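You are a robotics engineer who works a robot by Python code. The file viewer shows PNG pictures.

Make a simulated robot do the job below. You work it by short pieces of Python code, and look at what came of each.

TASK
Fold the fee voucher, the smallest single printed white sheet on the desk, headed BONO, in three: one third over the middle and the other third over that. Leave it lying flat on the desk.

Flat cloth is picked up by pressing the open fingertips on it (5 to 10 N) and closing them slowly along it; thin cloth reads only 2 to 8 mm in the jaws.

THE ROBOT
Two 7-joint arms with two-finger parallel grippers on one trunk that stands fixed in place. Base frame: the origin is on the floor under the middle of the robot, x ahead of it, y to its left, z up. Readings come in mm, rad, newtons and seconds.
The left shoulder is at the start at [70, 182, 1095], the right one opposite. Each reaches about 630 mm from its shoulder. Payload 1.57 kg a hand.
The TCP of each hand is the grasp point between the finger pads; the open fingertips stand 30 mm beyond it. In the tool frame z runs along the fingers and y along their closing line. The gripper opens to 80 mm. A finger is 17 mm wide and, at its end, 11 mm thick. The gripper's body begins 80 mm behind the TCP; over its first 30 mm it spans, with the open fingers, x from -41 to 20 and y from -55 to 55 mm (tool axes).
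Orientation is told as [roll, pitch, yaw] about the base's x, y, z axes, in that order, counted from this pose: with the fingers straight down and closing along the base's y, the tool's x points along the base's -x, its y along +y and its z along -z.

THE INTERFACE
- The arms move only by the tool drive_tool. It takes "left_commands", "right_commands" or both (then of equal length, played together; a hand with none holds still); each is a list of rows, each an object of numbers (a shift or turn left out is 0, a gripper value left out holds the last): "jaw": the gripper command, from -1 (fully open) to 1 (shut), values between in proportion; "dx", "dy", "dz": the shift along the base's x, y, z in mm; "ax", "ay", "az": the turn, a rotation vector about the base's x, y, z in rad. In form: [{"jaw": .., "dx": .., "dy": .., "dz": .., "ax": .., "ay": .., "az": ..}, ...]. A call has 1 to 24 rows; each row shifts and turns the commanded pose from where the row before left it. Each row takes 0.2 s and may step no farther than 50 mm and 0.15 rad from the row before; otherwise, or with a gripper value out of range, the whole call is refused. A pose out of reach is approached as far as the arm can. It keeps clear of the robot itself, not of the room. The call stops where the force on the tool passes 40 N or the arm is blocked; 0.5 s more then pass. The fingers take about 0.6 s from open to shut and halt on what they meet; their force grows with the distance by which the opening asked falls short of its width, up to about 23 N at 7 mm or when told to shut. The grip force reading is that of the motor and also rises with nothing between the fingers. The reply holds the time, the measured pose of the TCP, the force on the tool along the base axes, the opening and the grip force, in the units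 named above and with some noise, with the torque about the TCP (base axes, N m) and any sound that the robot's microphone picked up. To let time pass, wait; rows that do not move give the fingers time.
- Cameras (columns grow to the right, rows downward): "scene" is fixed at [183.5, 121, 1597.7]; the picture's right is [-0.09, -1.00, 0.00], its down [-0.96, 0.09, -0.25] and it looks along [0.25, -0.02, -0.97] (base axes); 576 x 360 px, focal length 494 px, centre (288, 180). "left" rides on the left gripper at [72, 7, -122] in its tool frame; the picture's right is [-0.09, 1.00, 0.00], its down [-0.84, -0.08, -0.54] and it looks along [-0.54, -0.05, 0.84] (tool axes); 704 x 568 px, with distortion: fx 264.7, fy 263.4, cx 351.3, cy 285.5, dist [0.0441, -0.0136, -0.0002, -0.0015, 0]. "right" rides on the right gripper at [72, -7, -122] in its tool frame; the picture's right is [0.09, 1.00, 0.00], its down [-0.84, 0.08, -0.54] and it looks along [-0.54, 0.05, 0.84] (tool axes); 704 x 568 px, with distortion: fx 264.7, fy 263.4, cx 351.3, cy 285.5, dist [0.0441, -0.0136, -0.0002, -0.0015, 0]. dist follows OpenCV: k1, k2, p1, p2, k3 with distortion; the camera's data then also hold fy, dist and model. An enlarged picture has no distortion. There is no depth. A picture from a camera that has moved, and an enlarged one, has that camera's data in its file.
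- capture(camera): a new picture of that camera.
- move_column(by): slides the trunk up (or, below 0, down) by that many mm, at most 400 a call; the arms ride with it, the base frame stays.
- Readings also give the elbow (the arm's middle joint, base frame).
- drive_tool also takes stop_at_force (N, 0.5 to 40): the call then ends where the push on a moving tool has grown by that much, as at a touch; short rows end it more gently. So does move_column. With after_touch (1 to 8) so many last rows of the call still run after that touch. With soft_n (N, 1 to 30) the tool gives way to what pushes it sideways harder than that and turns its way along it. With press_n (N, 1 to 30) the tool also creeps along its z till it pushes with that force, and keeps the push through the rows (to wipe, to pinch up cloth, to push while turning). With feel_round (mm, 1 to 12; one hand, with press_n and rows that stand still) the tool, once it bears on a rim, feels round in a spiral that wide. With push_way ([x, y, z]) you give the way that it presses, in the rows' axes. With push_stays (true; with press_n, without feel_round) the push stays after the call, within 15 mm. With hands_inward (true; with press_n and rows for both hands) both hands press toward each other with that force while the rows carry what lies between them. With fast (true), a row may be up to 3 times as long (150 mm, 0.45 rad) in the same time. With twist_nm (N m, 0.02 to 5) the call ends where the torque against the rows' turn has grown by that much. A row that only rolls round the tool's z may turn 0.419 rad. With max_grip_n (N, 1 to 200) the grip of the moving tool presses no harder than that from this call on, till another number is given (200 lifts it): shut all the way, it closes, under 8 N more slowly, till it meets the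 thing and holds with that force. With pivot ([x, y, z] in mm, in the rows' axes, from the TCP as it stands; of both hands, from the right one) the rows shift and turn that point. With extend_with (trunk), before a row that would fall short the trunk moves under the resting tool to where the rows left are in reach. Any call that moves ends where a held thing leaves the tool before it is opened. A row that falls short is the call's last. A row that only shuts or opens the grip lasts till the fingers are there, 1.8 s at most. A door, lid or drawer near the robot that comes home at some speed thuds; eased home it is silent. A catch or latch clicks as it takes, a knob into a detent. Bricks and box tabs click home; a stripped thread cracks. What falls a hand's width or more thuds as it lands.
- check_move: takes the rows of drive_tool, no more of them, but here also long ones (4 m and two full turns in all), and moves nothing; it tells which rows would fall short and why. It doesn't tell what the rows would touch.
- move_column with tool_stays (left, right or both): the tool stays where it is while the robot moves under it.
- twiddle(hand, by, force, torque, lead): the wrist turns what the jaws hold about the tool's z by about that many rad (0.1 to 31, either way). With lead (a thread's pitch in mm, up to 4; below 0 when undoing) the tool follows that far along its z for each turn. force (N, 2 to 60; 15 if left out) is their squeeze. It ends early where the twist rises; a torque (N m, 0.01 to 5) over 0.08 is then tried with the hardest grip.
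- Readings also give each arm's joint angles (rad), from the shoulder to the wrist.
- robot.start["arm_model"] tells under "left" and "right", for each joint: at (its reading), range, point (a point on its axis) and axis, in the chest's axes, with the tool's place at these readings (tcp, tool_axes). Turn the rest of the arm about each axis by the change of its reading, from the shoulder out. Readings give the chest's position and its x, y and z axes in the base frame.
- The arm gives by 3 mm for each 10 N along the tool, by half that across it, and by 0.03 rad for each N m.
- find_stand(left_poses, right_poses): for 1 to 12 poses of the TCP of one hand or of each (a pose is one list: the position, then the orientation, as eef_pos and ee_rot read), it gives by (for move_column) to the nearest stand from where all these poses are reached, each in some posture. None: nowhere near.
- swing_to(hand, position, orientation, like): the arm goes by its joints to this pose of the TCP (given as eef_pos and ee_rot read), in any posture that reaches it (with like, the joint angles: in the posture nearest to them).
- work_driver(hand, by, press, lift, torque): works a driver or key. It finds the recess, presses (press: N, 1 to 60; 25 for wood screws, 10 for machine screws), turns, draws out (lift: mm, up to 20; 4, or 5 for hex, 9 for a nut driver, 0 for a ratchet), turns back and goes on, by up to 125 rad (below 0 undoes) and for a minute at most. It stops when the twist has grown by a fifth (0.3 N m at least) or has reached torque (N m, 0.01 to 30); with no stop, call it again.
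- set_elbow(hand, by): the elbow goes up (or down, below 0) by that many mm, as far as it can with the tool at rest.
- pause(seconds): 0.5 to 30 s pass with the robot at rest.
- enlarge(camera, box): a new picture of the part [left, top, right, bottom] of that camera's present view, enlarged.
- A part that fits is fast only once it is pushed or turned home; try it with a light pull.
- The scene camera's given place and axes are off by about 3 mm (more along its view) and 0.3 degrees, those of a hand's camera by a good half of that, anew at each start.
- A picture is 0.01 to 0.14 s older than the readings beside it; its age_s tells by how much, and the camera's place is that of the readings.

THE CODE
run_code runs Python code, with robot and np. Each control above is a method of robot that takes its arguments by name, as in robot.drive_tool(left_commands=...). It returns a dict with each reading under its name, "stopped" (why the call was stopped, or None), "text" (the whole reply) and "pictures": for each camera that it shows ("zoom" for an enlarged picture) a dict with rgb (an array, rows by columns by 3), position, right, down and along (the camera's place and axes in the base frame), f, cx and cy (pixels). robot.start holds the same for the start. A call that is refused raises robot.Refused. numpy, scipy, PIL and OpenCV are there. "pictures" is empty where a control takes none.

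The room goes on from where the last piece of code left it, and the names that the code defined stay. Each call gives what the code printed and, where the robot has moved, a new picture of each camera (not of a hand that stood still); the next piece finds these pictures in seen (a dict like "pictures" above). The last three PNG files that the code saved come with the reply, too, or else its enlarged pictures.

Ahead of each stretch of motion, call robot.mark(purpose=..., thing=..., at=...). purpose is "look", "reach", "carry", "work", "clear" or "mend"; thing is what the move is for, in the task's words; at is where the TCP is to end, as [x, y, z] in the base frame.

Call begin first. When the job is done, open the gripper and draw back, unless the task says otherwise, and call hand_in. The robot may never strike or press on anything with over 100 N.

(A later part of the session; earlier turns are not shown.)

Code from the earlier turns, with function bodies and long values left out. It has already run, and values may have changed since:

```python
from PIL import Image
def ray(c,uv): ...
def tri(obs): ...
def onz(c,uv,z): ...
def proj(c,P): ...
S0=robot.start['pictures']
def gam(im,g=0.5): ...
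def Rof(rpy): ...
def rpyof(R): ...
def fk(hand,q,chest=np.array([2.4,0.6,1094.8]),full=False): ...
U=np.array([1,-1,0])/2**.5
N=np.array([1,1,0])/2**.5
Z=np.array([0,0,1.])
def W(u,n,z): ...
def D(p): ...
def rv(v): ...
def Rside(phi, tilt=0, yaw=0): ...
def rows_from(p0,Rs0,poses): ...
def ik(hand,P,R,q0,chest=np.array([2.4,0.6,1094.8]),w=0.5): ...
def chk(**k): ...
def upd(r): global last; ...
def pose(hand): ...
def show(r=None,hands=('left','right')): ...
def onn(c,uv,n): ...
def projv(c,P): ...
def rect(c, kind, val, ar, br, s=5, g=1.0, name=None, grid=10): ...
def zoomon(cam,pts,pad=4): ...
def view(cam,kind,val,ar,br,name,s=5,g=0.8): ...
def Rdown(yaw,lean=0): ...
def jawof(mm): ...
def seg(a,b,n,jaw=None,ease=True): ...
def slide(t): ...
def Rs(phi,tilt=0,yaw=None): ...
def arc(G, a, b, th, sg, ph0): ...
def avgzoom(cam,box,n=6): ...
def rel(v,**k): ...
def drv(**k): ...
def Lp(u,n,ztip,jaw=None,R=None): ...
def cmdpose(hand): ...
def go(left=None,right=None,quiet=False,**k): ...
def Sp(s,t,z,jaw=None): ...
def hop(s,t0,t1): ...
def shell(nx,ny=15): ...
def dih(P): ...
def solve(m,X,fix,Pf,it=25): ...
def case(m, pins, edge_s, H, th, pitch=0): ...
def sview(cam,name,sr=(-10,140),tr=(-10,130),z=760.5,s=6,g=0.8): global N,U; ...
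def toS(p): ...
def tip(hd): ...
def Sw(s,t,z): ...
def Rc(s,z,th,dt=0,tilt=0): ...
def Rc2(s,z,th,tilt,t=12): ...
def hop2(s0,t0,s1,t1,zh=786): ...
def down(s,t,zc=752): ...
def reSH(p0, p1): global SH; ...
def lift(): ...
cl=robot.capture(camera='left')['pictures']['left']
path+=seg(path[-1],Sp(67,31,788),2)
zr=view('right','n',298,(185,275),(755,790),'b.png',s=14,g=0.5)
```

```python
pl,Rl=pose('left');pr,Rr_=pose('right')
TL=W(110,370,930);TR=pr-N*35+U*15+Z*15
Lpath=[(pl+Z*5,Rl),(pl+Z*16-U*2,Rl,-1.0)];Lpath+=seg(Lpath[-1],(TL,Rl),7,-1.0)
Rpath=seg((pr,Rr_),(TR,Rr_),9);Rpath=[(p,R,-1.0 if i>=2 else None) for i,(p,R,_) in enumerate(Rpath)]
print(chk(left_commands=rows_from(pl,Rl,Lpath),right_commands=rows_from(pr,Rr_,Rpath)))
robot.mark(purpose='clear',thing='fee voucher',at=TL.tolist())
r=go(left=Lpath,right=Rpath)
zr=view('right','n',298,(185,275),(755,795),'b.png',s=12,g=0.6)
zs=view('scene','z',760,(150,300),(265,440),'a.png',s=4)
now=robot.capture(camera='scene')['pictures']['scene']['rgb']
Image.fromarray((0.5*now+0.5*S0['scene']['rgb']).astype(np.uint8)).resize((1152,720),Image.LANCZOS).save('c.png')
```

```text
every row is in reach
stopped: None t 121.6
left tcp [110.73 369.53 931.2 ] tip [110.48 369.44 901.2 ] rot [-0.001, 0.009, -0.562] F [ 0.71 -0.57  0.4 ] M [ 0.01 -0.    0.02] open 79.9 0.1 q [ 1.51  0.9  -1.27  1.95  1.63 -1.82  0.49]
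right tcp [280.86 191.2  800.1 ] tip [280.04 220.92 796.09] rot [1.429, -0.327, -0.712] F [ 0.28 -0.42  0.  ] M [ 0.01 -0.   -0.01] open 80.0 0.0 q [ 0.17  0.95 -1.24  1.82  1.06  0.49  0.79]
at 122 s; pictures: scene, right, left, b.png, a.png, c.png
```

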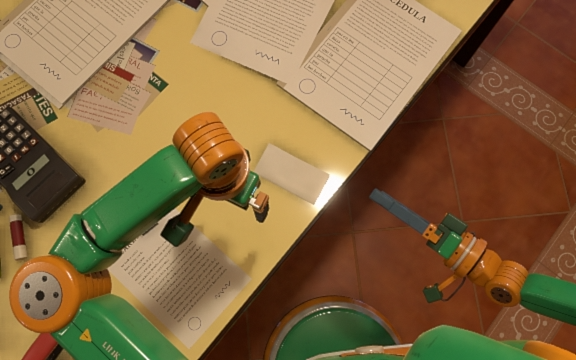

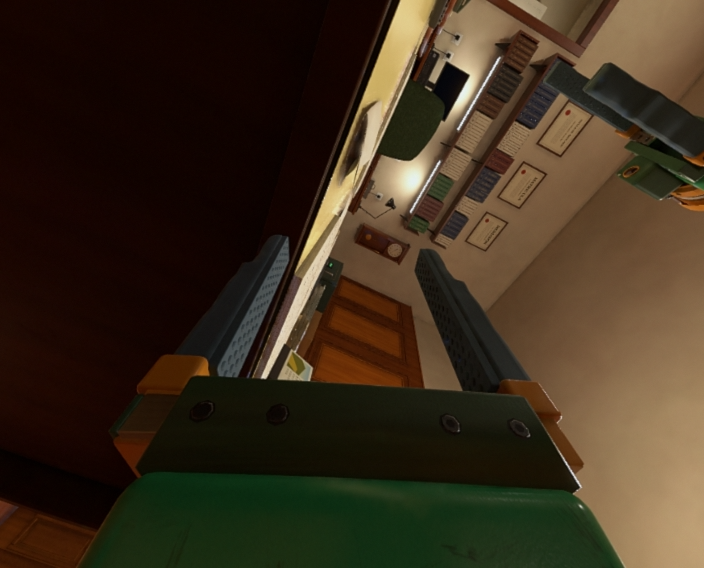

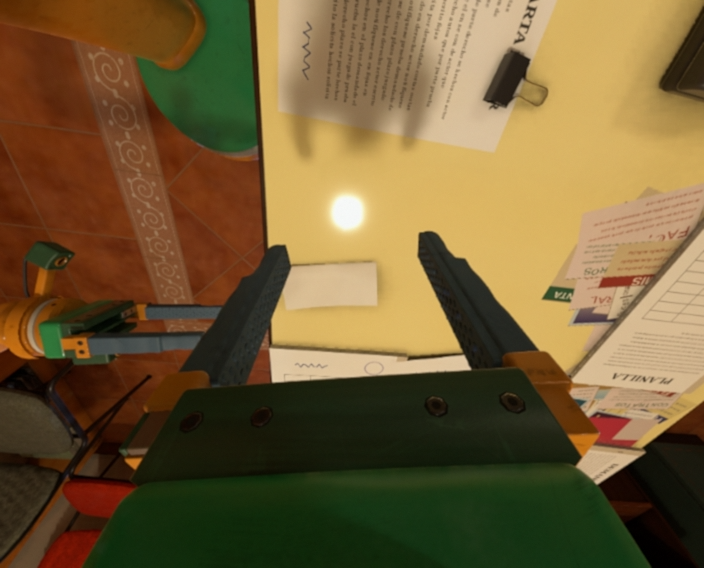

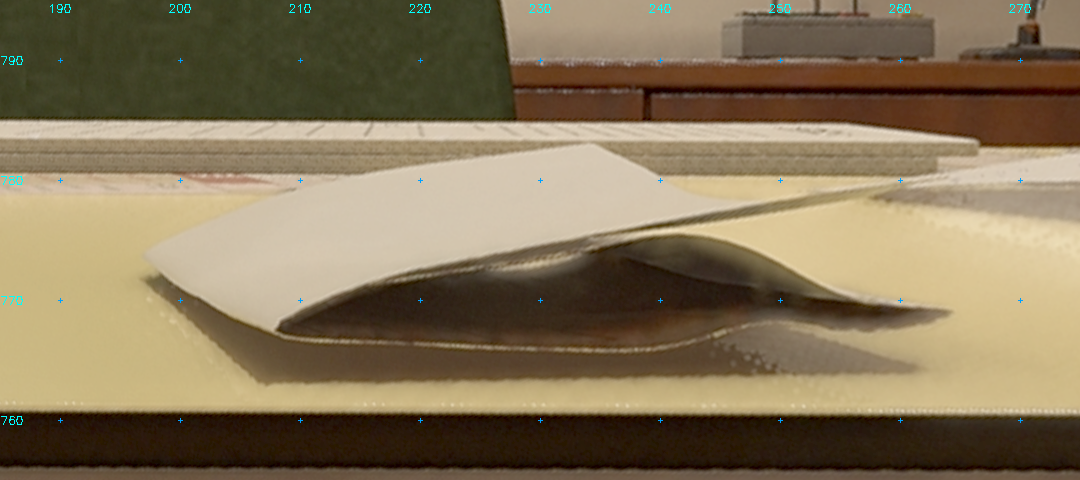

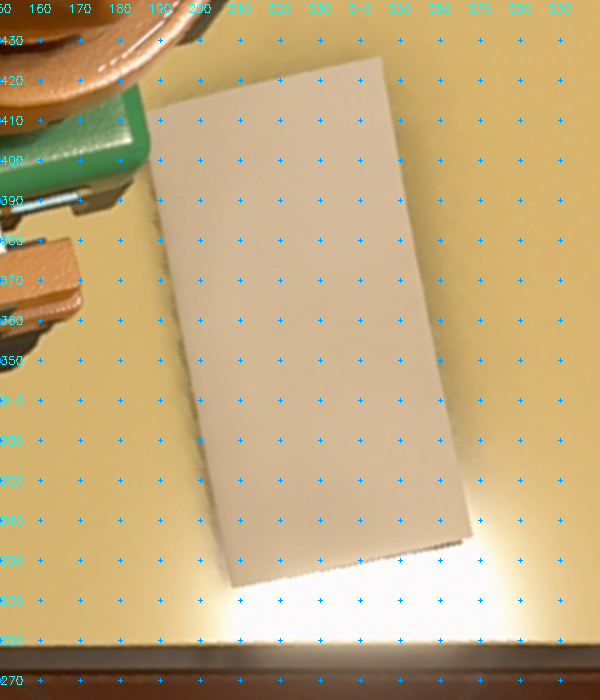

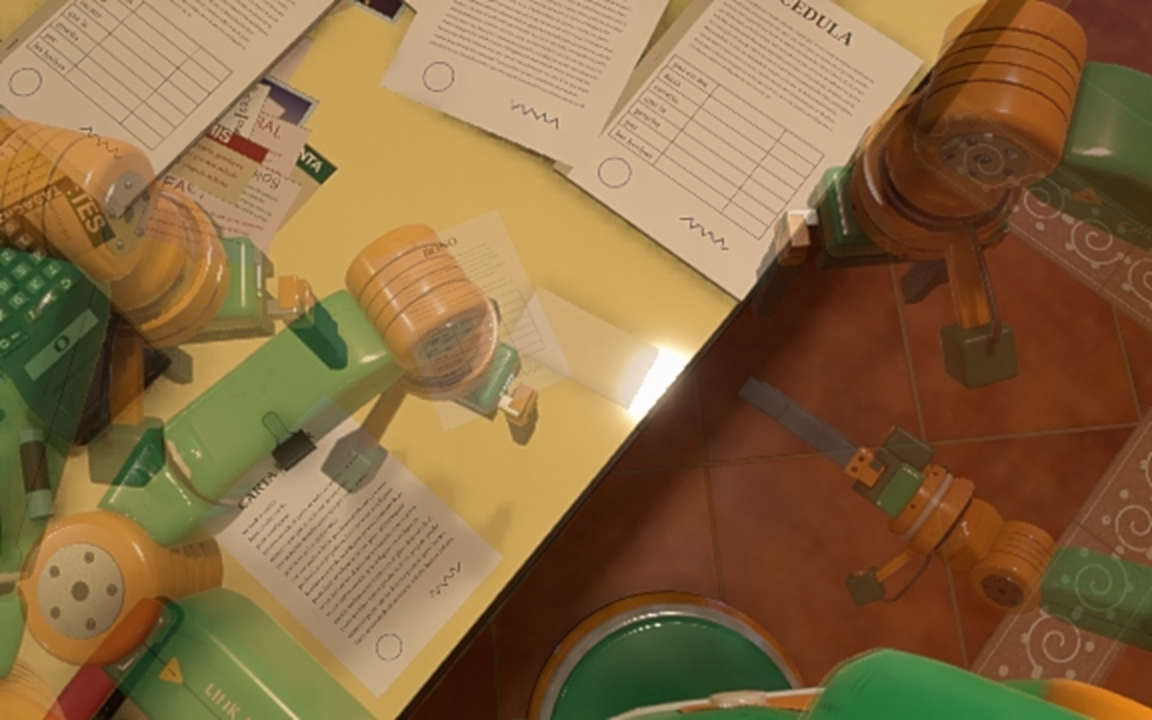

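Request:
hand_in()

```text
Handed in.
```

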